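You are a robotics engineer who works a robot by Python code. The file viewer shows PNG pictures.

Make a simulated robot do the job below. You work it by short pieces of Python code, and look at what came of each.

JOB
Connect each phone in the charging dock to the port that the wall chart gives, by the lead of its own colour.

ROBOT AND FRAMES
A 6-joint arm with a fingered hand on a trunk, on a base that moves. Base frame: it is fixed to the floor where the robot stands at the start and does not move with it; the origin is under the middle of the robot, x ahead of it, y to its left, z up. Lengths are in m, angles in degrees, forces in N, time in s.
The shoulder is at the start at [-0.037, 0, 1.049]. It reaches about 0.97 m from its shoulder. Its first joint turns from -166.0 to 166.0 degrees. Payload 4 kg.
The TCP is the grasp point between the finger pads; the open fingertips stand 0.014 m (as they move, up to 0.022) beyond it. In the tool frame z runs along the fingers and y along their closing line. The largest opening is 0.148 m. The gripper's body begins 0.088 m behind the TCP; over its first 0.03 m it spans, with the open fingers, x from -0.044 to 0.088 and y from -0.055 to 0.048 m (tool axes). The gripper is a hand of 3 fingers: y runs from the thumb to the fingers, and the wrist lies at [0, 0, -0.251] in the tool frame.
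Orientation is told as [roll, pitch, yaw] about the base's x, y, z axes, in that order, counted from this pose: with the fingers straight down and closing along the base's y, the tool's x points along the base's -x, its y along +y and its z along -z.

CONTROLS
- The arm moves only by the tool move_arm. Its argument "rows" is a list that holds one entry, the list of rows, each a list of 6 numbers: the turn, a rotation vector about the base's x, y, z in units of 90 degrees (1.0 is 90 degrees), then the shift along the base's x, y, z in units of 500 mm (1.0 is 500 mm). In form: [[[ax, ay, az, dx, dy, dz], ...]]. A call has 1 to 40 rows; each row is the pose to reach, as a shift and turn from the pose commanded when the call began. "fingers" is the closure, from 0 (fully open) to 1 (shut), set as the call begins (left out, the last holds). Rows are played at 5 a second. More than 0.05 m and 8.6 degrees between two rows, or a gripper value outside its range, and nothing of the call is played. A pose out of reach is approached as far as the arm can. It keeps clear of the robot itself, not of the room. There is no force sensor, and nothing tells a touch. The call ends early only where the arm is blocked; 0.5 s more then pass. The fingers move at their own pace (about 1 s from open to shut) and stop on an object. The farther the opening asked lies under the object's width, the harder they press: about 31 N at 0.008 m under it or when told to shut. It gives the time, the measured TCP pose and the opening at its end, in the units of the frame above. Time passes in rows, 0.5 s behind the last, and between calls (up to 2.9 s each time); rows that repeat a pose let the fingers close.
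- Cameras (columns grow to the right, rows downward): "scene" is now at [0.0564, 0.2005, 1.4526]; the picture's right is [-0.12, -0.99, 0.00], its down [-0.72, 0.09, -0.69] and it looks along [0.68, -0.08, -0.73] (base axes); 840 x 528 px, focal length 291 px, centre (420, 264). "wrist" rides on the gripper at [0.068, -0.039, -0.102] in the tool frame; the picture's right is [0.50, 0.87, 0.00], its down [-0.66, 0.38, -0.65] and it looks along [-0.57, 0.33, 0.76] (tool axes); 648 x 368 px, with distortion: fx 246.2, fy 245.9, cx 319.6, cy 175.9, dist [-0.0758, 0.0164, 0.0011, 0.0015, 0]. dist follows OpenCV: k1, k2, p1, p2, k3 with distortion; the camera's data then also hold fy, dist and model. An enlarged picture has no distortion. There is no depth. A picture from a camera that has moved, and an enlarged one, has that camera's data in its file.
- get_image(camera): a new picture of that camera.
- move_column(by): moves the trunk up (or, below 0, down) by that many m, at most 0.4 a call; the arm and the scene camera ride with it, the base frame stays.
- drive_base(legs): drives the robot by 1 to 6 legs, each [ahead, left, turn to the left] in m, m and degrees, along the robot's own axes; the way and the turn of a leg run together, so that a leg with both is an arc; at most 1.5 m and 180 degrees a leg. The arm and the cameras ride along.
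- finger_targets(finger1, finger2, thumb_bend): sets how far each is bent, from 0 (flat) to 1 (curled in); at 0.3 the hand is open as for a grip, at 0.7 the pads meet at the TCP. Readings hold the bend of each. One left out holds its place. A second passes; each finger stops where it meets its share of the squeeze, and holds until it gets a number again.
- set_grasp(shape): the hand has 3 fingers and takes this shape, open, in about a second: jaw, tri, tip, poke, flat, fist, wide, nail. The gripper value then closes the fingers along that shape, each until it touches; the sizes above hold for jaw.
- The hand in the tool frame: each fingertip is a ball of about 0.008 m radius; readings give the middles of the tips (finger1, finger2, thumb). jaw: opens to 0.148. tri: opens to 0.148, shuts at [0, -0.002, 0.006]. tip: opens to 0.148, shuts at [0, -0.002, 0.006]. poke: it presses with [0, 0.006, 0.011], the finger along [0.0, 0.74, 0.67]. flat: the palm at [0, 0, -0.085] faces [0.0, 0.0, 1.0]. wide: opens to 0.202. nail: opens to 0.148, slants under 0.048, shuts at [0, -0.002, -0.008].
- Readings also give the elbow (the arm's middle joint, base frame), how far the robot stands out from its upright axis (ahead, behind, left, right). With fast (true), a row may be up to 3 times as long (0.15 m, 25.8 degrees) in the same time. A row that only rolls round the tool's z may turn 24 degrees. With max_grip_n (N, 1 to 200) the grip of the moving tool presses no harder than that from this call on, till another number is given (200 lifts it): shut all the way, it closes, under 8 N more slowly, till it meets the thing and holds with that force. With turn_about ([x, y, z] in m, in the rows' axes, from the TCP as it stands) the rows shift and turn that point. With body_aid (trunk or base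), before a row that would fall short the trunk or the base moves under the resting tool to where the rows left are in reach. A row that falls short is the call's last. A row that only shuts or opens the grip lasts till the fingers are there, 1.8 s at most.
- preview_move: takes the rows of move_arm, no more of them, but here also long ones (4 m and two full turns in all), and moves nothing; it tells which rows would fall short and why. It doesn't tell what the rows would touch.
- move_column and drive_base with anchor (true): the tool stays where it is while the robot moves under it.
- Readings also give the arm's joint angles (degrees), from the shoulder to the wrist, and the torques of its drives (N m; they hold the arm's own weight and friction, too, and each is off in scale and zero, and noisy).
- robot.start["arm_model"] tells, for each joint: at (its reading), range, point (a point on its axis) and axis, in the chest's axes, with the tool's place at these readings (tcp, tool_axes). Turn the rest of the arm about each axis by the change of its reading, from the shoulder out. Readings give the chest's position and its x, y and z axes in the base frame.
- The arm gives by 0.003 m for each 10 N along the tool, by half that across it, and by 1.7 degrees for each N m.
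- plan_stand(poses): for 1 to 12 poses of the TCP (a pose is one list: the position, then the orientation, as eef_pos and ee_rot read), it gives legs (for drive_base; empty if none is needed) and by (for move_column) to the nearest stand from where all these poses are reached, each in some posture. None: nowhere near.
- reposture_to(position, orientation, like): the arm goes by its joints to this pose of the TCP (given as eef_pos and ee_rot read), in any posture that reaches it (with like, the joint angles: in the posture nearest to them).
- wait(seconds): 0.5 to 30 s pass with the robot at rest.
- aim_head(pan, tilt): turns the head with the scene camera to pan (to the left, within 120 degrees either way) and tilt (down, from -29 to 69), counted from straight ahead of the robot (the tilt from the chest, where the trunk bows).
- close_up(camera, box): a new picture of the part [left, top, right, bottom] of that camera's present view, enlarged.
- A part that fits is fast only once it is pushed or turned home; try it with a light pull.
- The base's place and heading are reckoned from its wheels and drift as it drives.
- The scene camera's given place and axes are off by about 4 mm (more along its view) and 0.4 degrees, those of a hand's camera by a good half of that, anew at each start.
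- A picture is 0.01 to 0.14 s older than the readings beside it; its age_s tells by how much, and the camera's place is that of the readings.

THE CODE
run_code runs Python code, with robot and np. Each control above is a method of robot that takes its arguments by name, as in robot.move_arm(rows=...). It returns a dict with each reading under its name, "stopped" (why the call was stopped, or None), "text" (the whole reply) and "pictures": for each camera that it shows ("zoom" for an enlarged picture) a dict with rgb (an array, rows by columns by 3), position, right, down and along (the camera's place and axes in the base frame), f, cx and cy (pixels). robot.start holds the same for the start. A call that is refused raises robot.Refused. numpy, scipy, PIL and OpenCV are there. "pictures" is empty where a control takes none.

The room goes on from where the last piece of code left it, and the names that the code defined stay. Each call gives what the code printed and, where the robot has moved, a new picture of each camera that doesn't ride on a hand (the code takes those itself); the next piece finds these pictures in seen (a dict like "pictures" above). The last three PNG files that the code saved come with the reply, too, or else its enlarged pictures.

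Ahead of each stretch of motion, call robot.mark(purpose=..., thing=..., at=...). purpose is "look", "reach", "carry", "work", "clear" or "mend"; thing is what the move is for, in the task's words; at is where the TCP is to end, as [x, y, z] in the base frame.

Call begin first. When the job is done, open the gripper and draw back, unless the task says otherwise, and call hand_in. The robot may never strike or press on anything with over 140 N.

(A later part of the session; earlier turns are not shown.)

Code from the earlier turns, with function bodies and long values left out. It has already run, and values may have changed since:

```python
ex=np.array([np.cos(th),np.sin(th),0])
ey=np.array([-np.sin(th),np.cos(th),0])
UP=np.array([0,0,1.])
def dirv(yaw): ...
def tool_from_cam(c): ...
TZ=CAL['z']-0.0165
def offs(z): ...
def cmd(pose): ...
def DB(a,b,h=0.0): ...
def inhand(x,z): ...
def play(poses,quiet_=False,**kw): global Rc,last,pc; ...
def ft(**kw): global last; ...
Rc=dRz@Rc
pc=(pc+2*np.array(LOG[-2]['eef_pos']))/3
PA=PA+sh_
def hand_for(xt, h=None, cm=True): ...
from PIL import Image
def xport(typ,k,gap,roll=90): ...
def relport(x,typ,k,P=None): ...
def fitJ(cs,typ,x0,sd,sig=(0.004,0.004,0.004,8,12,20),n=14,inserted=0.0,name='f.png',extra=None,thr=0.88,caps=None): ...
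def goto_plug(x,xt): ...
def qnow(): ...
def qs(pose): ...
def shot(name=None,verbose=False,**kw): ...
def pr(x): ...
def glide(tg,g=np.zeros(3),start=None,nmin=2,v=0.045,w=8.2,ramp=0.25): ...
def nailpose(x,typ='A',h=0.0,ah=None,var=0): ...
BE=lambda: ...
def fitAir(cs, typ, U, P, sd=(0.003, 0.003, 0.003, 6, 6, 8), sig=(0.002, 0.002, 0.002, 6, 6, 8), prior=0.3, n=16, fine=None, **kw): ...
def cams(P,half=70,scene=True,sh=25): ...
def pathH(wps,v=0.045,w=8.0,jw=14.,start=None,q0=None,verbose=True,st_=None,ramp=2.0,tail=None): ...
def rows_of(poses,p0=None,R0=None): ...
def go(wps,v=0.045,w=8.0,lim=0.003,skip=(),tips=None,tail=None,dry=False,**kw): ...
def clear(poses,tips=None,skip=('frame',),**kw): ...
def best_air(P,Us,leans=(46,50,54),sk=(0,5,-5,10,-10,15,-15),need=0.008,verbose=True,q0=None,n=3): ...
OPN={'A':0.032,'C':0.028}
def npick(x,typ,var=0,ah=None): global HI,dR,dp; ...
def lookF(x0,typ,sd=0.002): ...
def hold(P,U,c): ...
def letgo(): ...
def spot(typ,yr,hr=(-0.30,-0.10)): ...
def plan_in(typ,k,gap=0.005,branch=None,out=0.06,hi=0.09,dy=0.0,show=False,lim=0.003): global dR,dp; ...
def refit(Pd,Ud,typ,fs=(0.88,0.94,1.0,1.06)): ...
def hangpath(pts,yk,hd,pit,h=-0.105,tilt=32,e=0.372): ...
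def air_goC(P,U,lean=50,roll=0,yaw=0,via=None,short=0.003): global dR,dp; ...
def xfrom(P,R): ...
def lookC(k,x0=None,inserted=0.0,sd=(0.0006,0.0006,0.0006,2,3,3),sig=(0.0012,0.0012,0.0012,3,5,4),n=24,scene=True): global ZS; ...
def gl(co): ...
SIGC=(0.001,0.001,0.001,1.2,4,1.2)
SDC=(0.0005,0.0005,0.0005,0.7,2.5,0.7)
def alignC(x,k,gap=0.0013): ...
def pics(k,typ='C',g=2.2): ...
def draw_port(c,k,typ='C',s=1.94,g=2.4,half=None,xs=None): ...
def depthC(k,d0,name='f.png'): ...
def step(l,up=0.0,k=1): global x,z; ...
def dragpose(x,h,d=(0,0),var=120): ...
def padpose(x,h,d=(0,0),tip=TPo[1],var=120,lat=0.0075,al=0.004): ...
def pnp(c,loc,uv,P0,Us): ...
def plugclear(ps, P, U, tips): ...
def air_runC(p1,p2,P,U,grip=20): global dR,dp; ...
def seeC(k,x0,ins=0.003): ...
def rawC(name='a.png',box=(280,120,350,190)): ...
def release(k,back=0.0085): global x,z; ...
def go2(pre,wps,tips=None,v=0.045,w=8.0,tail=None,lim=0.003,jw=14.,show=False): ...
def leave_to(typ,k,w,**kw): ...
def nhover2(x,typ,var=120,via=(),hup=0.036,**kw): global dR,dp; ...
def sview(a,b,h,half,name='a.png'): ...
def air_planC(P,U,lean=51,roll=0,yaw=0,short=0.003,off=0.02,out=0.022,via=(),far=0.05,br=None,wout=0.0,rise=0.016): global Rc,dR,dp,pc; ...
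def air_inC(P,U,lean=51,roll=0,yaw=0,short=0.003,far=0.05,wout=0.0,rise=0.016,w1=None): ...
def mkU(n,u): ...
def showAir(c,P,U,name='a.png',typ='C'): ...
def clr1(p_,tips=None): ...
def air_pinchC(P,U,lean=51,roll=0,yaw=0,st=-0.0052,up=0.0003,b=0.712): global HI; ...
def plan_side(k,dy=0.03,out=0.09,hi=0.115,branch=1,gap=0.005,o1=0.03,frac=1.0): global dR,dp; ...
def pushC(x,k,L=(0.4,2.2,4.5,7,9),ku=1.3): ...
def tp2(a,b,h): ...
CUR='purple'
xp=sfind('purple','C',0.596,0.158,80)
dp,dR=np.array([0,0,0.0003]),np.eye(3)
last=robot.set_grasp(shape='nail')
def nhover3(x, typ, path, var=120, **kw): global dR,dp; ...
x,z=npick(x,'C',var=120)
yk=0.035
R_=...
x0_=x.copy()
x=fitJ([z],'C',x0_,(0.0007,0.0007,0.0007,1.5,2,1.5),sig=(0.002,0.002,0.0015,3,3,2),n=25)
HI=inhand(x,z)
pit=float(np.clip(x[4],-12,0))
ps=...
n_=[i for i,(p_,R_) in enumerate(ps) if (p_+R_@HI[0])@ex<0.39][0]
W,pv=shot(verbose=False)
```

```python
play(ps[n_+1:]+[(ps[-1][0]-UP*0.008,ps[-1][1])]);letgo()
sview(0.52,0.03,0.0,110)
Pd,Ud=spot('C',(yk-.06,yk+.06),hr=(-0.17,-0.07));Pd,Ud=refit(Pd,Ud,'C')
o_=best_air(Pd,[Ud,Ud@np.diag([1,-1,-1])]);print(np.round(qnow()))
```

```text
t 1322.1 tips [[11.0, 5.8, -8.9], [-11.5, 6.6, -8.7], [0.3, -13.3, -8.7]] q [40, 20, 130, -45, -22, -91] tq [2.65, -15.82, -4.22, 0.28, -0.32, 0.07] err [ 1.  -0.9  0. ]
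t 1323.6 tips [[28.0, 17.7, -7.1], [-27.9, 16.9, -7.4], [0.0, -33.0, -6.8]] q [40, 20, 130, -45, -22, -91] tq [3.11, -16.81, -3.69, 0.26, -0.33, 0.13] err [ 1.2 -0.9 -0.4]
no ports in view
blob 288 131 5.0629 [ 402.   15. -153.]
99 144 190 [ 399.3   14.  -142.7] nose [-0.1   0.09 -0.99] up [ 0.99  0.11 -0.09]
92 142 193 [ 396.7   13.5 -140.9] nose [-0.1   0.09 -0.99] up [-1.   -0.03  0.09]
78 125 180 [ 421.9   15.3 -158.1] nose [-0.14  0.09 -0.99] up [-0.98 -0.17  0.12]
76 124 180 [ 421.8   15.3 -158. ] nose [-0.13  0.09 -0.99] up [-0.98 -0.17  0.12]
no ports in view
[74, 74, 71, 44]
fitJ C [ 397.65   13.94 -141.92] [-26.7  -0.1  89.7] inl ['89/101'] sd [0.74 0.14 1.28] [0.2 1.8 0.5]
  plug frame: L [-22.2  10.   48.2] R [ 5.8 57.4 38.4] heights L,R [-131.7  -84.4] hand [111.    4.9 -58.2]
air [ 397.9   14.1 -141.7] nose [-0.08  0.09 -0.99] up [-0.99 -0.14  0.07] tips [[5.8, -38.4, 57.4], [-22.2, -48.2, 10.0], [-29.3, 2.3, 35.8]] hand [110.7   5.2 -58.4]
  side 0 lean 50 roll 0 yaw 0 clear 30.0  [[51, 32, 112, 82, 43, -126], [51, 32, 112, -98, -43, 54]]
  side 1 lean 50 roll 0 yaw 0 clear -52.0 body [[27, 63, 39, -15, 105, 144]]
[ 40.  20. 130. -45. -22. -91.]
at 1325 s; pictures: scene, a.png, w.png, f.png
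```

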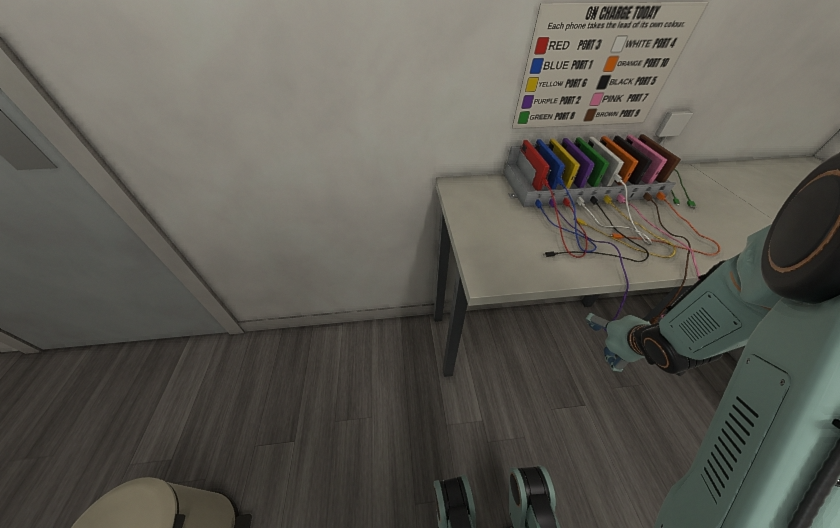

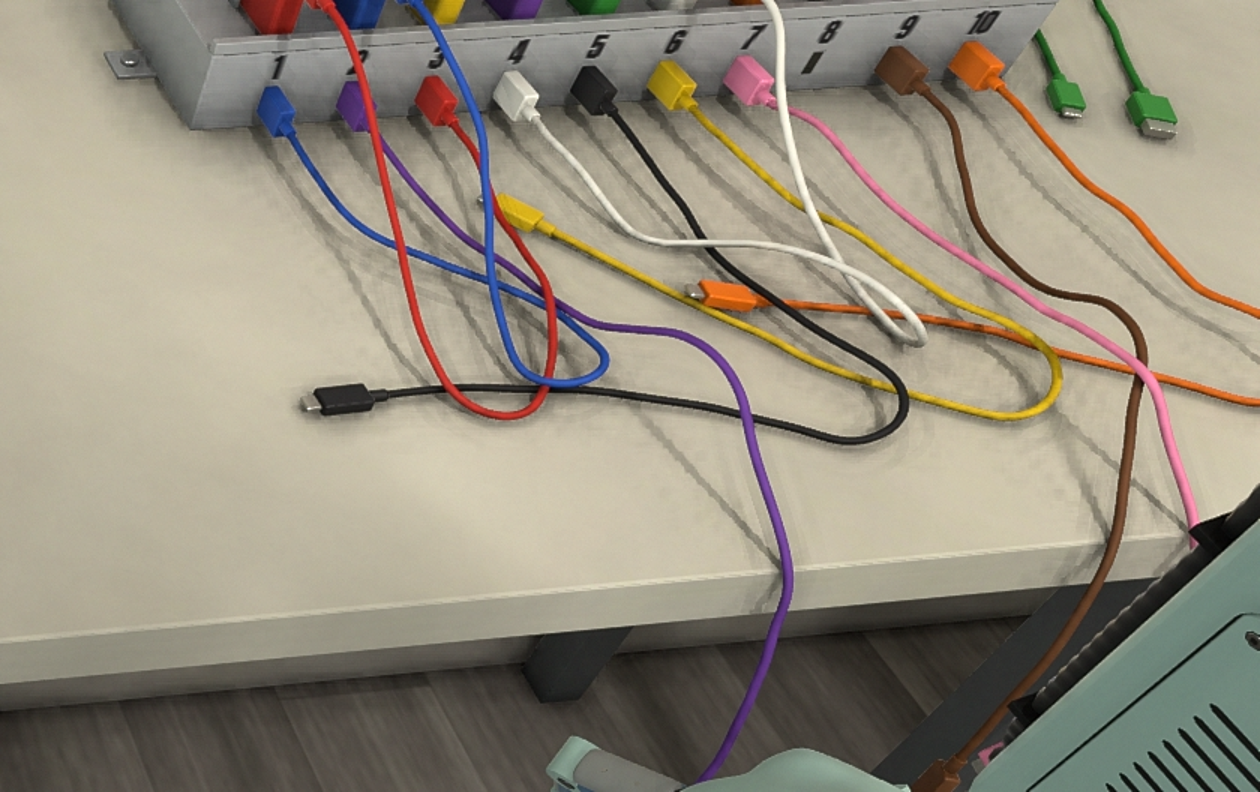

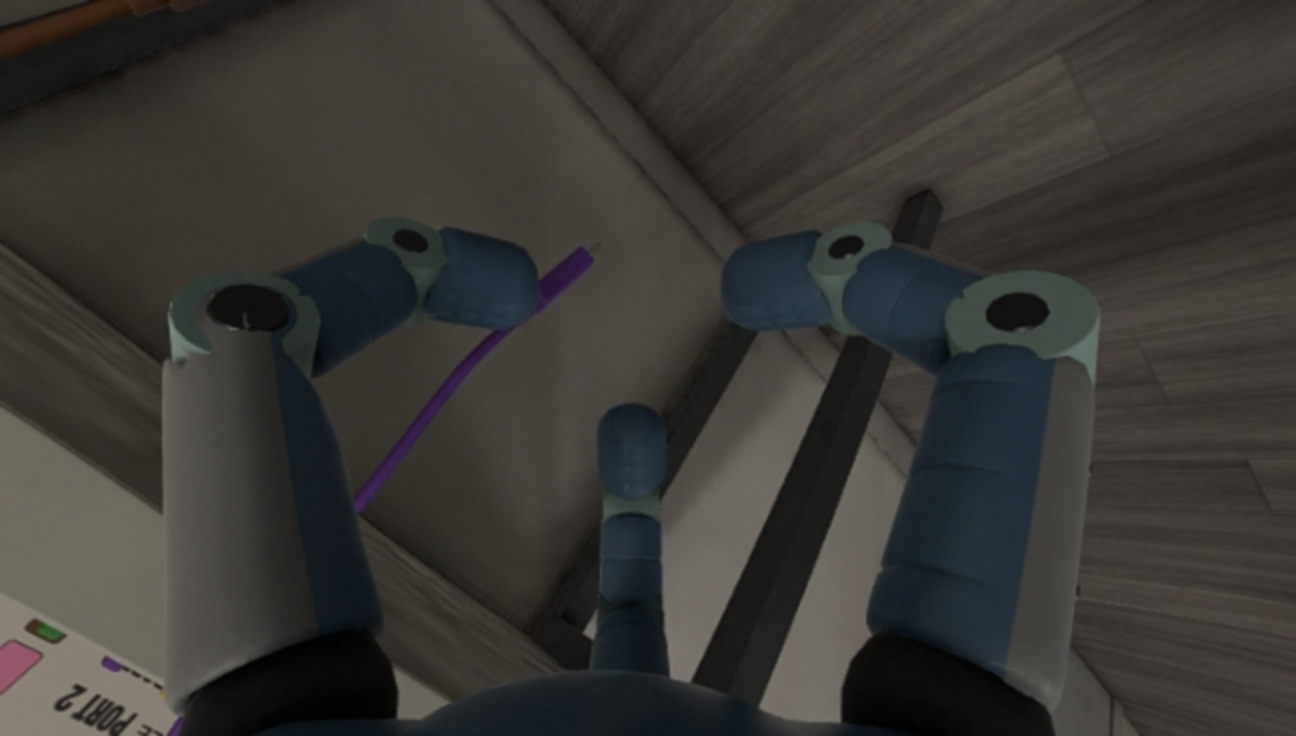

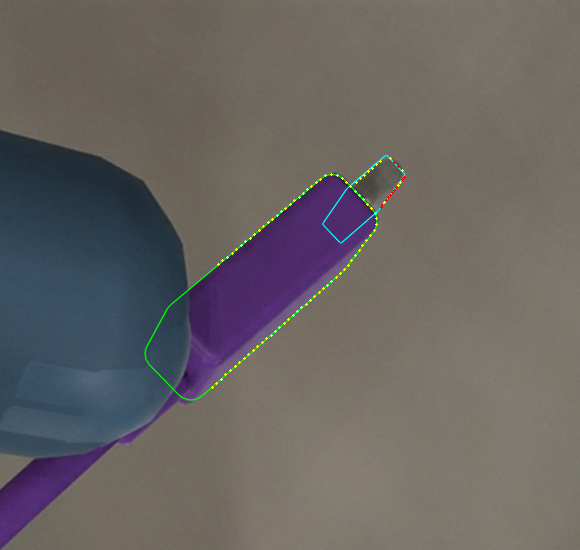

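```python
p1,p2=air_planC(Pd,Ud,off=0.008,out=0.012)
if min(plugclear(p1,Pd,Ud,np.array(last['fingertips'])))>=7:
    robot.mark(purpose='reach',thing='purple lead, hanging phone plug',at=p2[-1][0].tolist())
    play(p1,max_grip_n=20);ft(finger1=0.62,finger2=0.62,thumb_bend=1.0);play([(pc,Rc)]+p2)
    P0_,U0_=Pd.copy(),Ud.copy();Pd,Ud=refit(Pd,Ud,'C',fs=(0.95,1.0,1.05));dp,dR=offs(cams(Pd,scene=False)[0])
```

```text
rows 17 way [[40, 20, 130, -45, -22, -90], [42, 19, 133, -47, -23, -90], [56, 28, 117, -102, -45, 53]] J2min 19 J3 117 133 |J5|min 22
clearance all > 12 mm
plug clearance [38, 48, 43, 38, 31, 26, 21, 19, 19, 22, 26, 31, 36, 41, 45, 47, 46]
[37, 26, 14, 8, 4] [(20, ''), (20, ''), (20, ''), (20, ''), (20, '')]
t 1328.2 tips [[28.0, 17.7, -7.1], [-27.9, 16.9, -7.4], [0.0, -33.0, -6.8]] q [56, 28, 116, -102, -46, 53] tq [4.64, -18.19, -4.7, 0.59, -0.39, 0.06] err [ 1.3 -0.3 -1.1]
t 1329.5 bend [0.67, 0.67, 0.93] tips [[14.4, 8.4, 0.9], [-15.0, 8.3, 0.6], [-0.5, 12.4, -25.0]] 
t 1330.9 tips [[20.0, 10.0, 5.8], [-20.4, 12.4, 6.3], [-0.8, 27.8, -37.4]] q [51, 32, 112, -100, -43, 56] tq [4.34, -20.11, -4.42, 0.55, -0.32, 0.1] err [ 0.7  0.1 -1.1]
no ports in view
[130, 130, 128]
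fitJ C [ 397.03   14.66 -140.74] [-26.7   0.   90. ] inl ['156/162'] sd [0.2  0.21 0.32] [0.3 0.4 0.4]
  plug frame: L [ -5.6  -5.2 -21.1] R [-4.  -2.4 19.3] heights L,R [-146.  -143.1] hand [ 0.7 51.5 -1. ]
air [ 397.    14.7 -140.7] nose [-0.07  0.1  -0.99] up [-0.99 -0.13  0.06] tips [[-4.0, -19.3, -2.4], [-5.6, 21.1, -5.2], [-49.2, 1.2, 10.2]] hand [ 0.7 51.5 -0.9]
no ports in view
at 1331 s; pictures: scene, f.png, w.png
```

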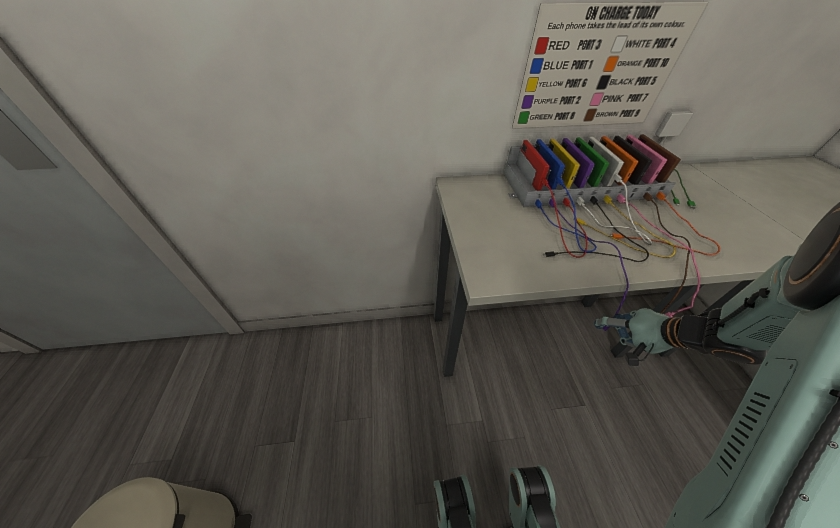

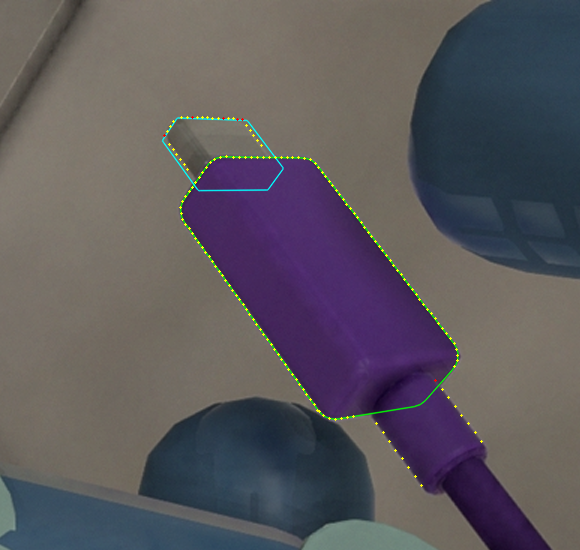

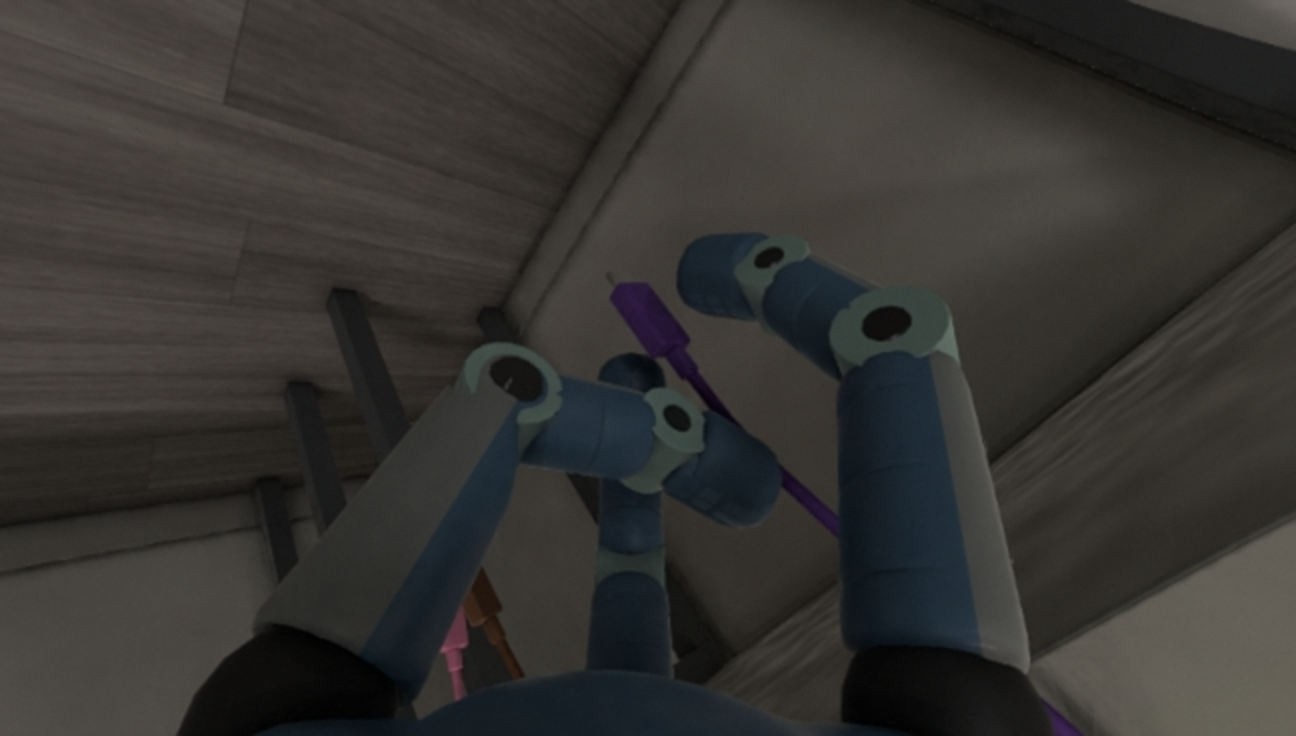

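```python
Pd,Ud=air_pinchC(Pd,Ud,lean=52,up=0.0007)
print(qs(hand_for(xport('C',4,-0.016))))
ps=plan_in('C',4,dy=-0.02,branch=-1,hi=0.11,show=True)
print(clear([hand_for(xport('C',4,-0.006))],np.array(last['fingertips']),sub=1,verbose=False,lim=0.01))
```

```text
t 1331.6 tips [[20.0, 10.0, 5.8], [-20.4, 12.4, 6.3], [-0.8, 27.8, -37.4]] q [51, 31, 112, -101, -43, 58] tq [3.63, -20.26, -4.75, 0.4, -0.34, 0.14] err [ 0.7 -1.5 -1.7]
t 1333.0 bend [0.69, 0.69, 1.0] tips [[9.6, 2.6, 6.8], [-9.2, 2.9, 6.4], [-0.2, 27.4, -39.5]] 
no ports in view
fitJ C [ 399.3    18.13 -137.75] [-24.4   4.7  89.5] inl ['72/87'] sd [0.6  0.55 0.69] [0.4 0.7 0.9]
  plug frame: L [-6.9 -0.7 -6.1] R [-7.2 -0.9 12.7] heights L,R [-139.1 -139.1] hand [-0.1 52.2  0. ]
air [ 391.3   10.4 -144.6] nose [-0.15  0.05 -0.99] up [-0.98 -0.14  0.14] tips [[-7.2, -12.7, -0.9], [-6.9, 6.1, -0.7], [-57.6, -0.8, 12.2]] hand [-2.4 47.4  0.3]
ray fix -4.0; tips at [-5.2 -1.2 -3.7]
[[32, 43, 45, -139, -42, -47], [32, 43, 45, 41, 42, 133]]
branch [33, 39, 53, -135, -40, -53] vert False rows 27 clear 12.0  J3max 120 ok True
branch [33, 39, 53, -135, -40, -53] vert True rows 37 clear 12.0  J3max 125 ok True
[ 386.   12. -129.] [-0.14  0.02 -0.99] [  51.   30.  112. -101.  -42.   56.]
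[ 376.    7. -112.] [-0.09 -0.15 -0.98] [  52.   28.  114. -101.  -42.   42.]
[366.   1. -90.] [-0.01 -0.34 -0.94] [  54.   24.  116. -101.  -41.   27.]
[362.  -5. -65.] [ 0.11 -0.5  -0.86] [  55.   21.  118. -101.  -41.   12.]
[358. -11. -36.] [ 0.24 -0.63 -0.74] [  56.   17.  119. -102.  -41.   -2.]
[357. -14.  -4.] [ 0.37 -0.7  -0.6 ] [  57.   13.  119. -103.  -40.  -15.]
[363. -15.  28.] [ 0.52 -0.72 -0.46] [  57.    9.  119. -104.  -40.  -27.]
[384. -14.  64.] [ 0.66 -0.69 -0.31] [  55.    6.  117. -106.  -40.  -37.]
[420. -14. 100.] [ 0.79 -0.59 -0.17] [  53.    6.  111. -108.  -39.  -46.]
[469. -13. 122.] [ 0.89 -0.44 -0.08] [  49.    8.  103. -111.  -39.  -54.]
[532. -12. 121.] [ 0.97 -0.25 -0.04] [  44.   15.   92. -117.  -39.  -59.]
[619. -12. 112.] [ 1.   -0.07 -0.01] [  38.   26.   74. -126.  -39.  -61.]
[683. -11.  97.] [1.   0.01 0.  ] [  35.   35.   59. -132.  -40.  -57.]
[702. -11.  87.] [ 1.  0. -0.] [  33.   39.   53. -135.  -40.  -53.]
{'ph4': (np.float64(0.008946425621975736), np.str_('F2tip'), 0)}
at 1333 s; pictures: scene, w.png, f.png
```

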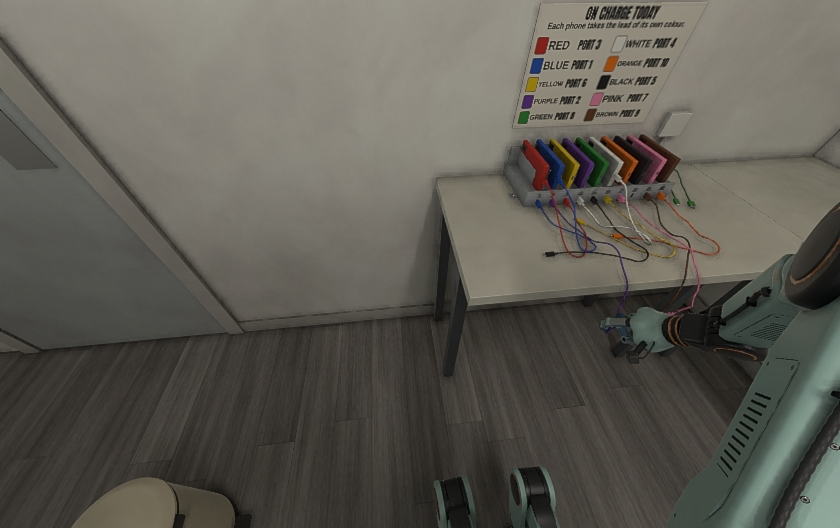

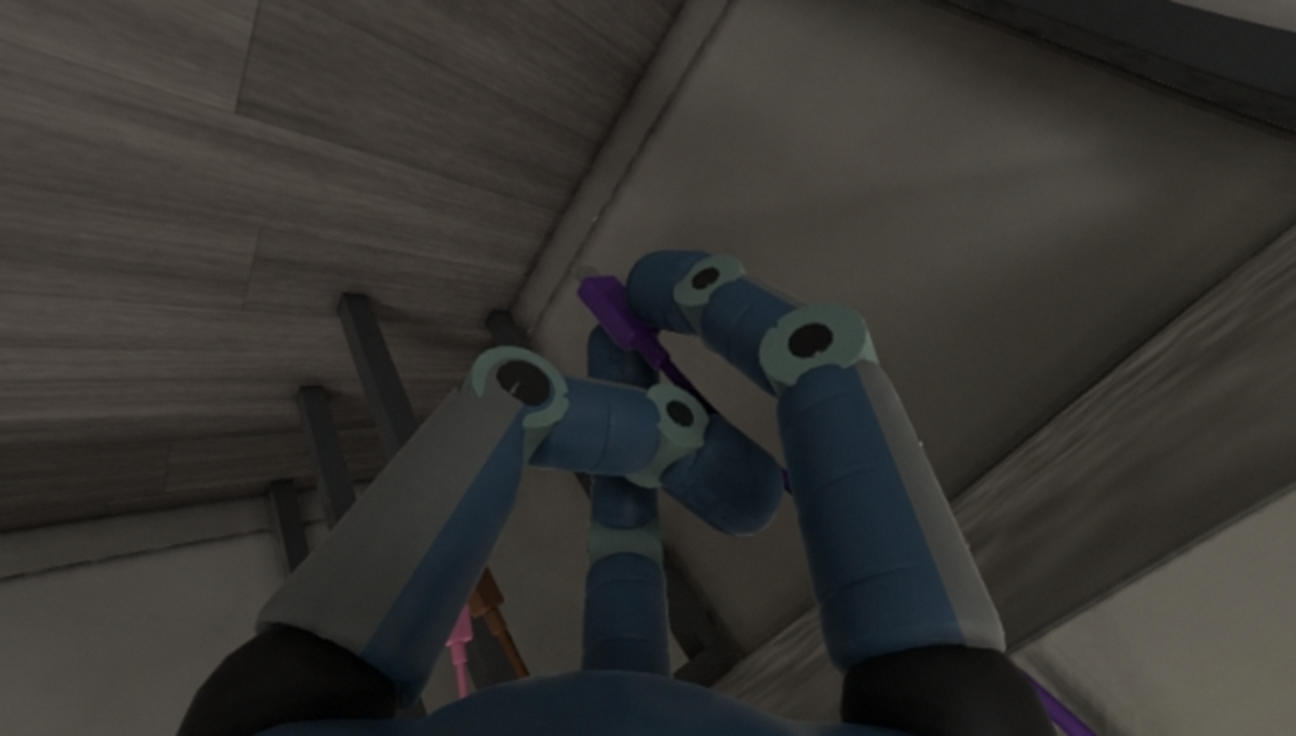

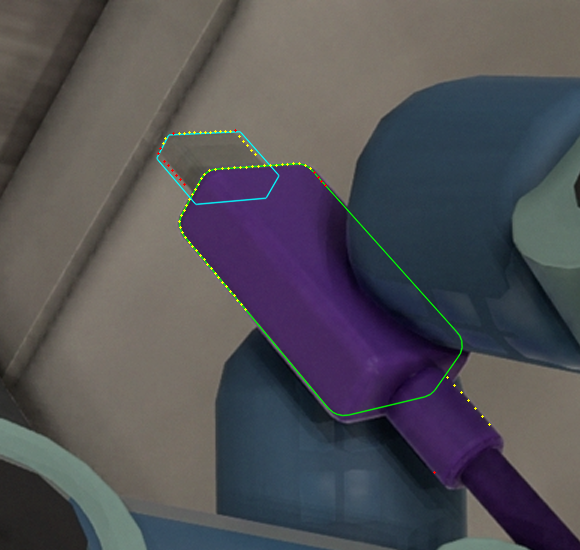

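```python
U1=Ud.copy();sh=U1[:,2]*0.0031+U1[:,0]*0.0-U1[:,1]*0.0015
robot.mark(purpose='mend',thing='purple lead, hanging phone plug (pinch it on its axis)',at=(pc+sh).tolist())
ft(finger1=0.65,finger2=0.65);play([(pc+sh*0.6,Rc),(pc+sh,Rc)]);ft(finger1=0.712,finger2=0.712)
cs=cams(Pd,scene=False);tp,tR=tool_from_cam(cs[0]);M=tp+tR@np.mean(last['fingertips'][:2],0)
Pd,Ud=fitAir(cs,'C',U1,M+U1[:,0]*0.006+U1[:,1]*0.0008,sd=(0.0012,0.0012,0.0012,3,3,4));HI=hold(Pd,Ud,cs[0])
```

```text
t 1334.1 bend [0.65, 0.65, 1.0] tips [[14.4, 8.7, 6.1], [-14.4, 8.5, 6.5], [0.2, 26.8, -40.8]] 
t 1335.0 tips [[14.4, 8.7, 6.1], [-14.4, 9.6, 5.9], [0.3, 28.2, -37.8]] q [51, 31, 112, -101, -43, 58] tq [4.39, -19.42, -4.97, 0.42, -0.33, 0.17] err [ 1.7 -0.4 -2. ]
t 1336.1 bend [0.7, 0.69, 1.0] tips [[8.1, 2.9, 5.6], [-9.4, 2.9, 5.9], [0.8, 27.4, -39.7]] 
no ports in view
fitJ C [ 390.63   13.1  -143.44] [-29.1  -1.1  89.9] inl ['74/83'] sd [0.52 0.48 0.69] [0.4 0.7 0.8]
  plug frame: L [-7.1  0.1 -7.3] R [-7.3  0.2 10.2] heights L,R [-143.2 -143.1] hand [-2.3 47.3  0.2]
air [ 389.5   13.1 -144.4] nose [-0.14  0.1  -0.99] up [-0.98 -0.14  0.12] tips [[-7.3, -10.2, 0.2], [-7.1, 7.3, 0.1], [-57.4, -3.1, 11.9]] hand [ 0.2 48.5  0.3]
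ray fix -1.3; tips at [-6.6 -0.8 -0.8]
at 1336 s; pictures: scene, w.png, f.png
```

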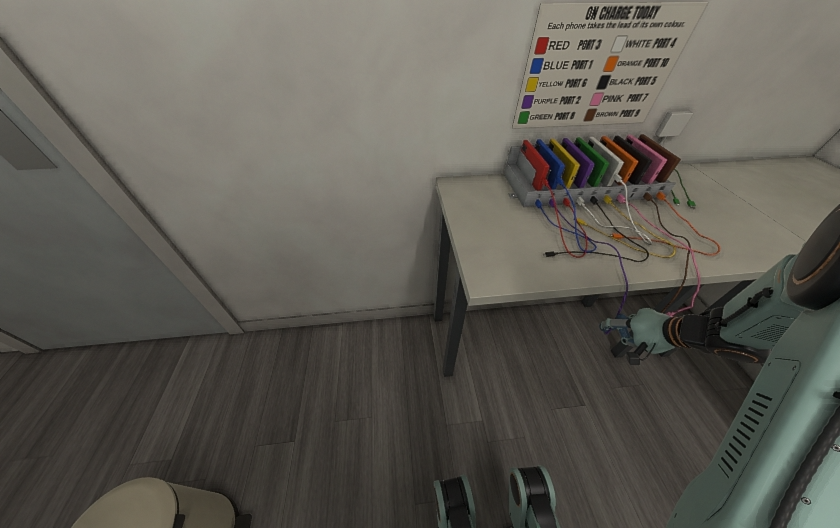

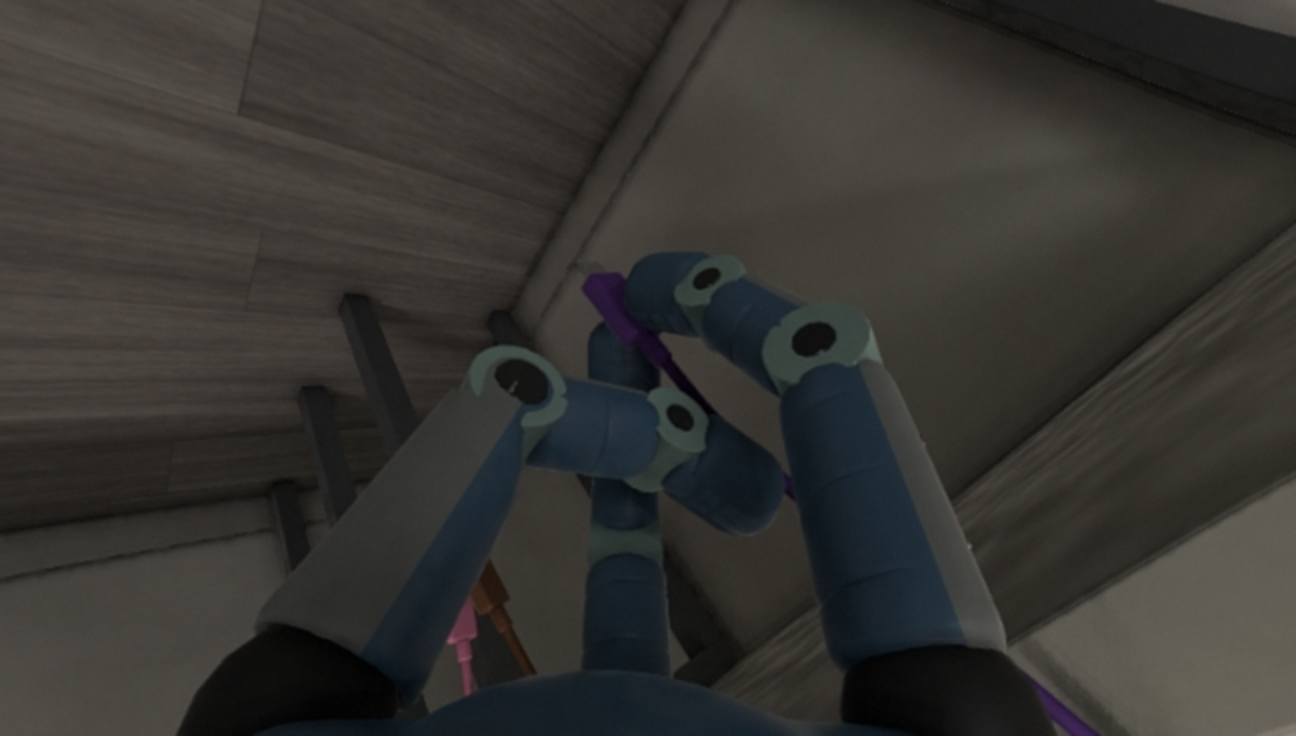

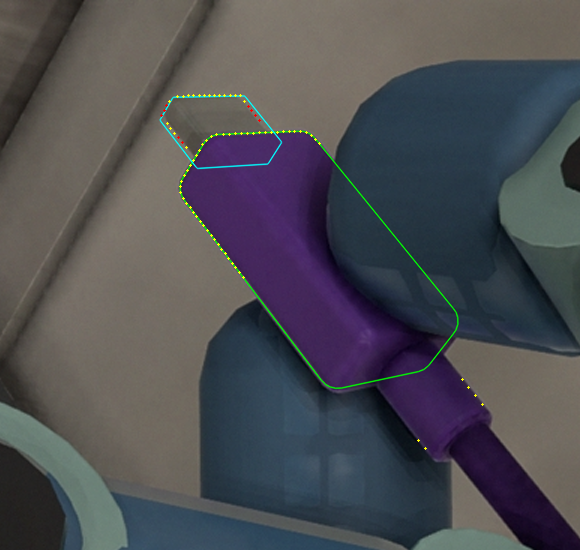

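```python
ps=plan_in('C',4,dy=-0.02,branch=-1,hi=0.11)
robot.mark(purpose='carry',thing='purple lead, phone plug to phone 4',at=ps[-1][0].tolist());play(ps)
x,z=lookC(4,sig=SIGC,sd=SDC)
```

```text
branch [34, 40, 53, -131, -42, -58] vert False rows 27 clear 12.0  J3max 119 ok True
branch [34, 40, 53, -131, -42, -58] vert True rows 37 clear 12.0  J3max 125 ok True
t 1342.0 tips [[8.3, 4.2, 6.2], [-9.0, 5.0, 5.5], [0.8, 27.4, -39.7]] q [34, 40, 53, -131, -41, -59] tq [3.73, -26.08, -8.82, 0.57, 0.38, 0.14] err [ 0.9 -1.8 -0.2]
   tieE n 41 (14 horiz) score 0.37 shift [0.01 0.01]
   tieE n 72 (24 horiz) score 0.35 shift [-0.16  0.04]
fitJ C [709.88 -10.91  80.59] [ 0.8 -1.  89.6] inl ['84/94', '36/45'] sd [0.04 0.06 0.07] [0.3 0.4 0.5]
  plug frame: L [-7.  -1.2 -8.1] R [-6.  -1.2  9.2] heights L,R [79.4 79.5] hand [27.  48.7  0.1]
  tip rel port: ahead -5.77 left -0.10 up -2.82 | yaw 0.8 pitch -1.0 roll 89.6
at 1342 s; pictures: scene, w.png, f.png
```

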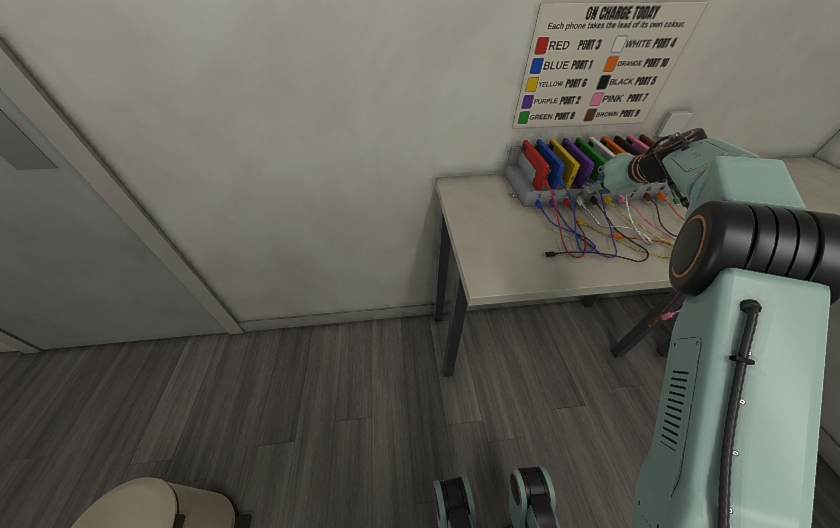

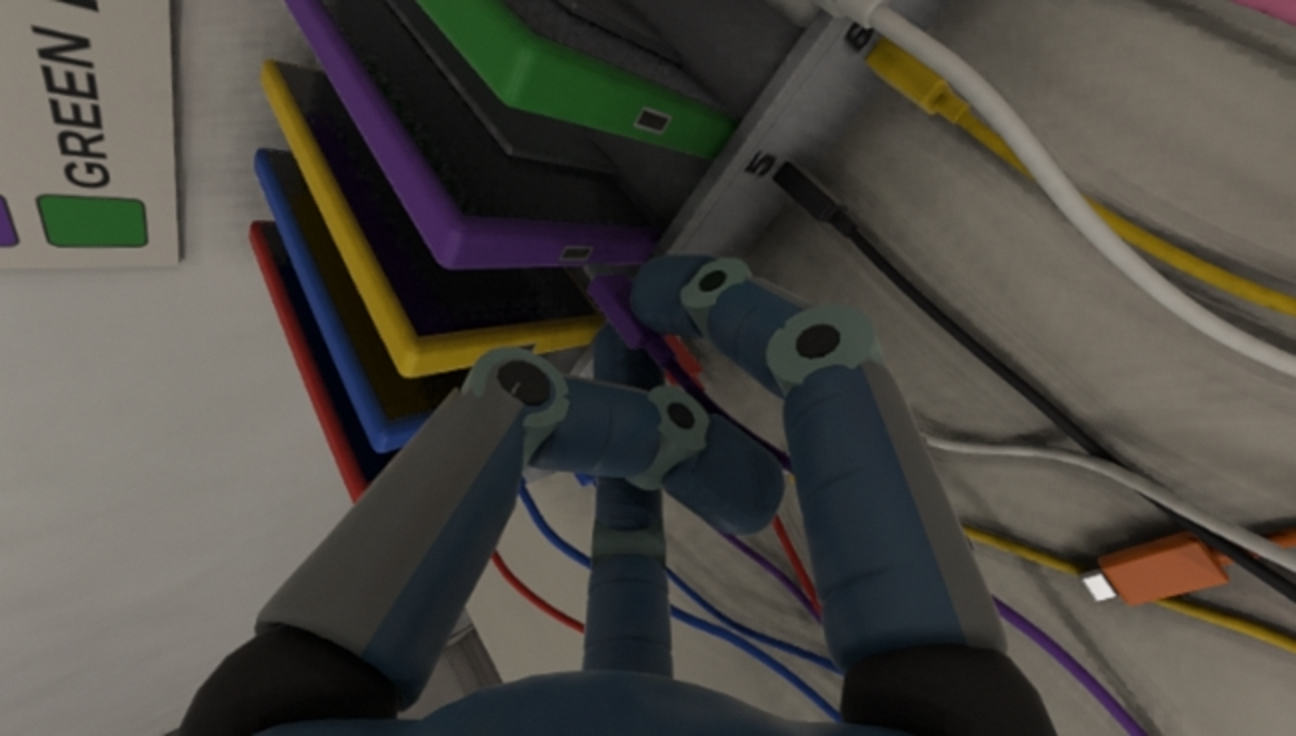

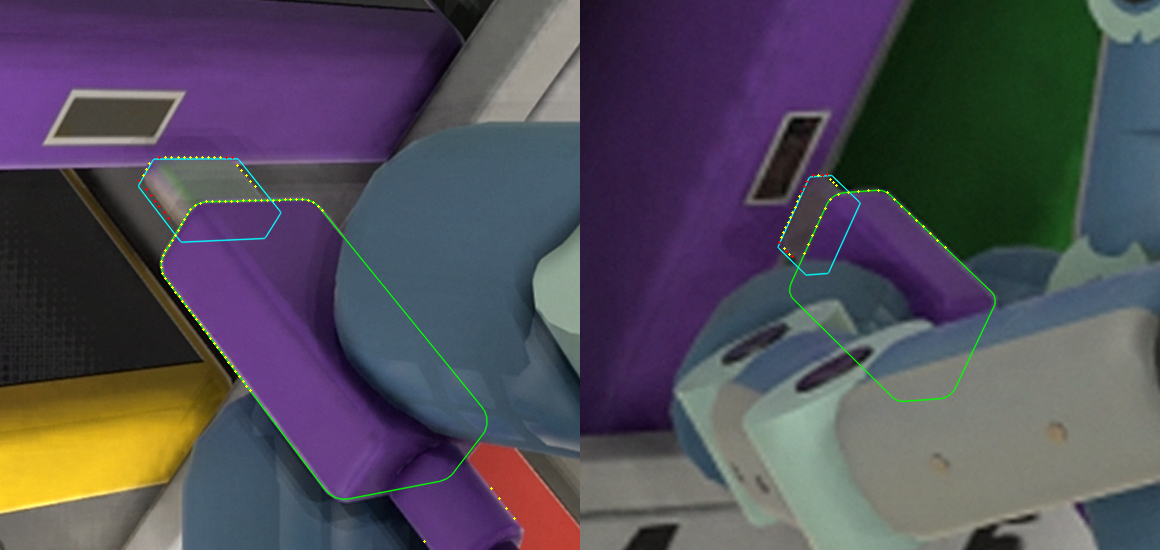

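```python
def alignC(x,k,gap=0.002,up=0.0007):
    xt=xport('C',k,gap);xt[2]+=up;tg=goto_plug(x,xt);robot.mark(purpose='work',thing='%s lead, plug into phone %d'%(CUR,k),at=tg[0].tolist());play(glide(tg,nmin=3)+[tg]);return lookC(k,sig=SIGC,sd=SDC)
HI=inhand(x,z);x,z=alignC(x,4)
```

```text
t 1343.0 tips [[8.3, 4.2, 6.2], [-9.0, 5.0, 5.5], [0.8, 27.4, -39.7]] q [34, 40, 53, -130, -40, -58] tq [4.18, -27.41, -8.16, 0.76, 0.48, 0.07] err [ 1.2 -0.9  0.3]
   tieE n 30 (13 horiz) score 0.45 shift [0.13 0.2 ]
   tieE n 55 (19 horiz) score 0.43 shift [-0.09  0.05]
fitJ C [714.24 -10.31  83.67] [-0.4  0.2 91.2] inl ['86/95', '38/45'] sd [0.03 0.07 0.07] [0.3 0.4 0.5]
  plug frame: L [-6.7 -1.5 -8.2] R [-5.7 -1.2  9.1] heights L,R [82.3 82.3] hand [26.1 49.8  0.6]
  tip rel port: ahead -1.41 left 0.13 up 0.63 | yaw -0.4 pitch 0.2 roll 91.2
at 1343 s; pictures: scene, w.png, f.png
```

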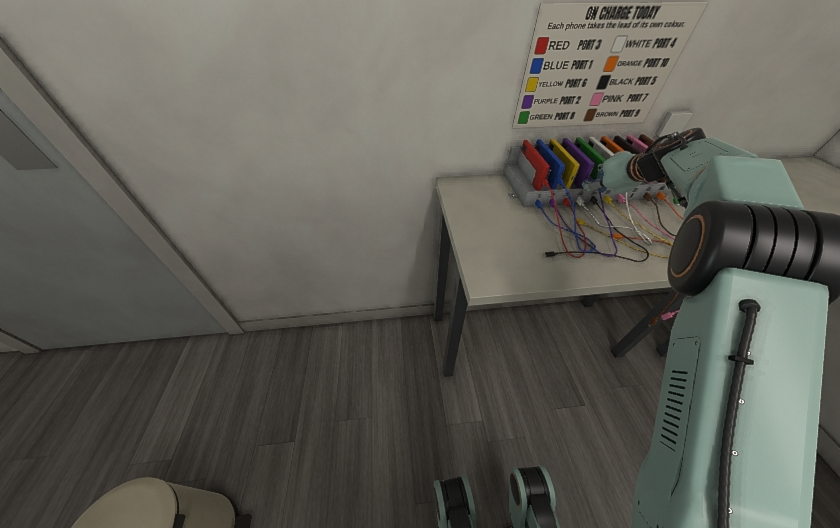

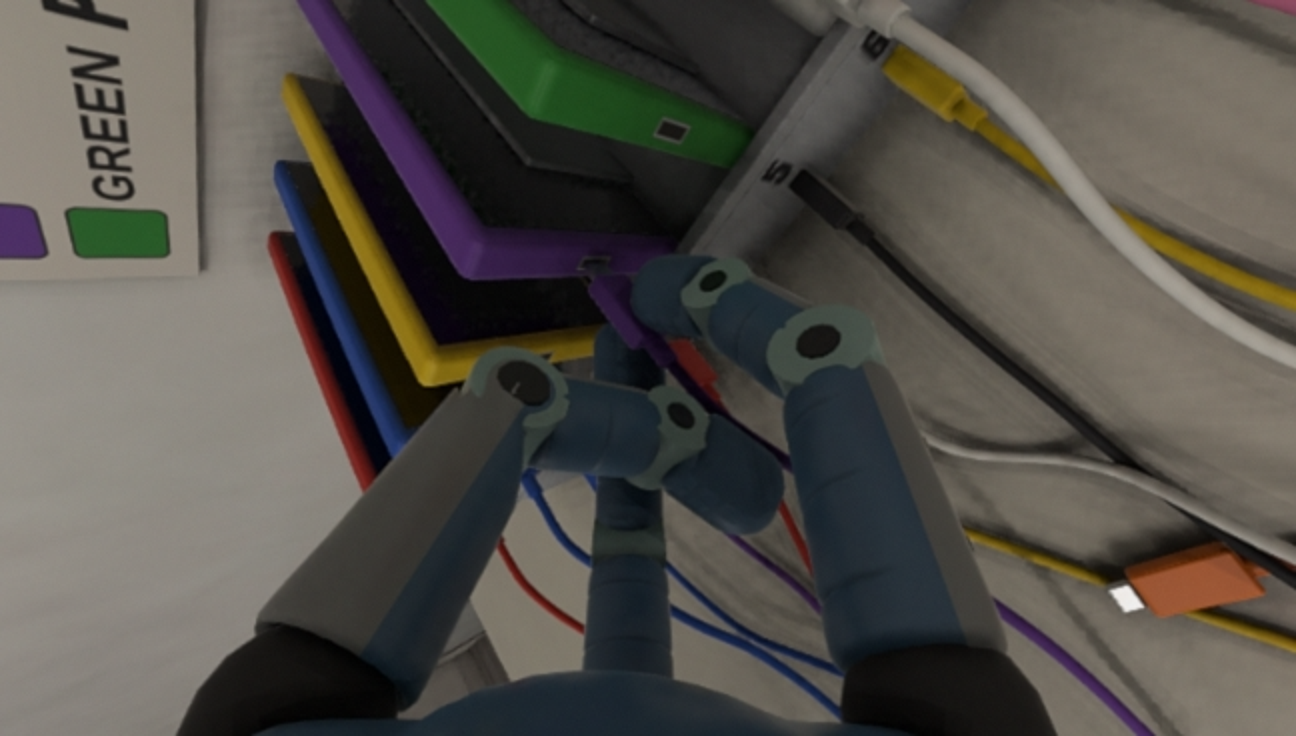

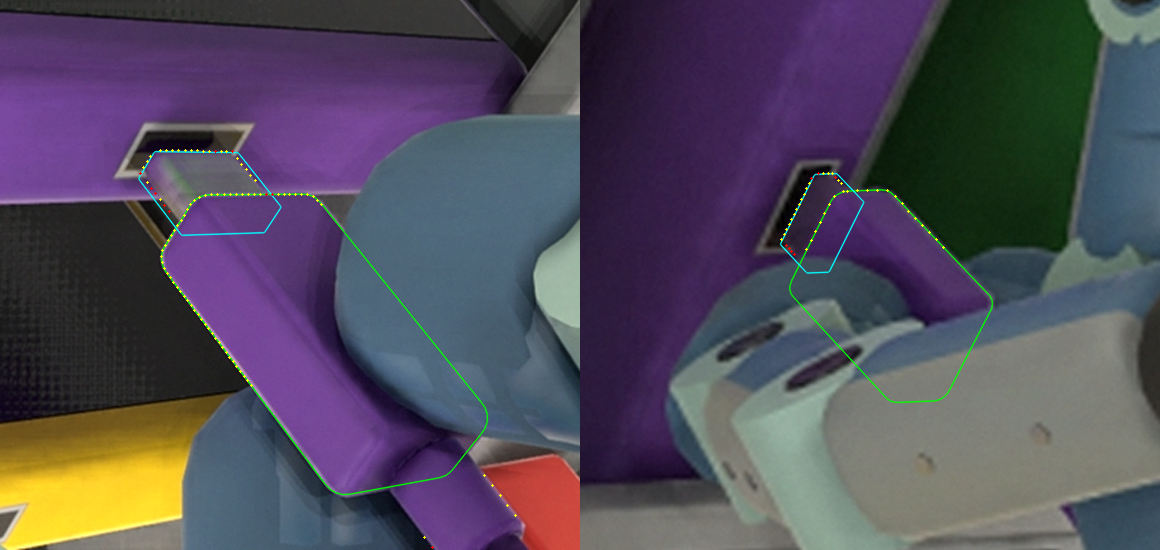

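```python
def pushC(x,k,L=(0.4,2.2,4.5,7,9.5),ku=1.0,rise=1.8,right=0.7):
    t=relport(x,'C',k);c=-ey*(t@ey)-UP*t[2]*ku;p0=pc.copy();robot.mark(purpose='work',thing='%s lead, plug into phone %d'%(CUR,k),at=(p0+ex*0.017).tolist());l0=-t@ex*1e3+0.8
    play([(p0+c+ex*l*1e-3+(UP*rise-ey*right)*1e-3*np.clip((l-l0)/7,0,1),Rc) for l in L])
pushC(x,4,ku=0.8)
x,z=seeC(4,x+np.r_[ex*0.0035,0,0,0])
```

```text
tip rel port: ahead -1.41 left 0.13 up 0.63 | yaw -0.4 pitch 0.2 roll 91.2
t 1344.4 tips [[8.3, 8.0, 7.4], [-8.9, 7.1, 7.3], [0.8, 27.4, -39.7]] q [34, 41, 50, -132, -41, -56] tq [1.17, -28.23, -10.55, 1.79, 1.15, 0.09] err [-2.5 -2.  -0.3]
   tieE n 18 (6 horiz) score 0.30 shift [-0.79  0.94]
   tieE n 48 (12 horiz) score 0.27 shift [-0.31  0.29]
fitJ C [716.72 -10.61  82.72] [-0.3  3.7 89.2] inl ['62/66', '18/18'] sd [0.04 0.1  0.1 ] [0.5 0.8 0.8]
  plug frame: L [-3.9 -1.  -8.1] R [-4.5 -2.1  9.1] heights L,R [81.4 80.4] hand [26.  49.6  0.8]
  tip rel port: ahead 1.04 left -0.14 up 0.74 | yaw -0.3 pitch 3.7 roll 89.2
at 1344 s; pictures: scene, a.png, w.png, f.png
```

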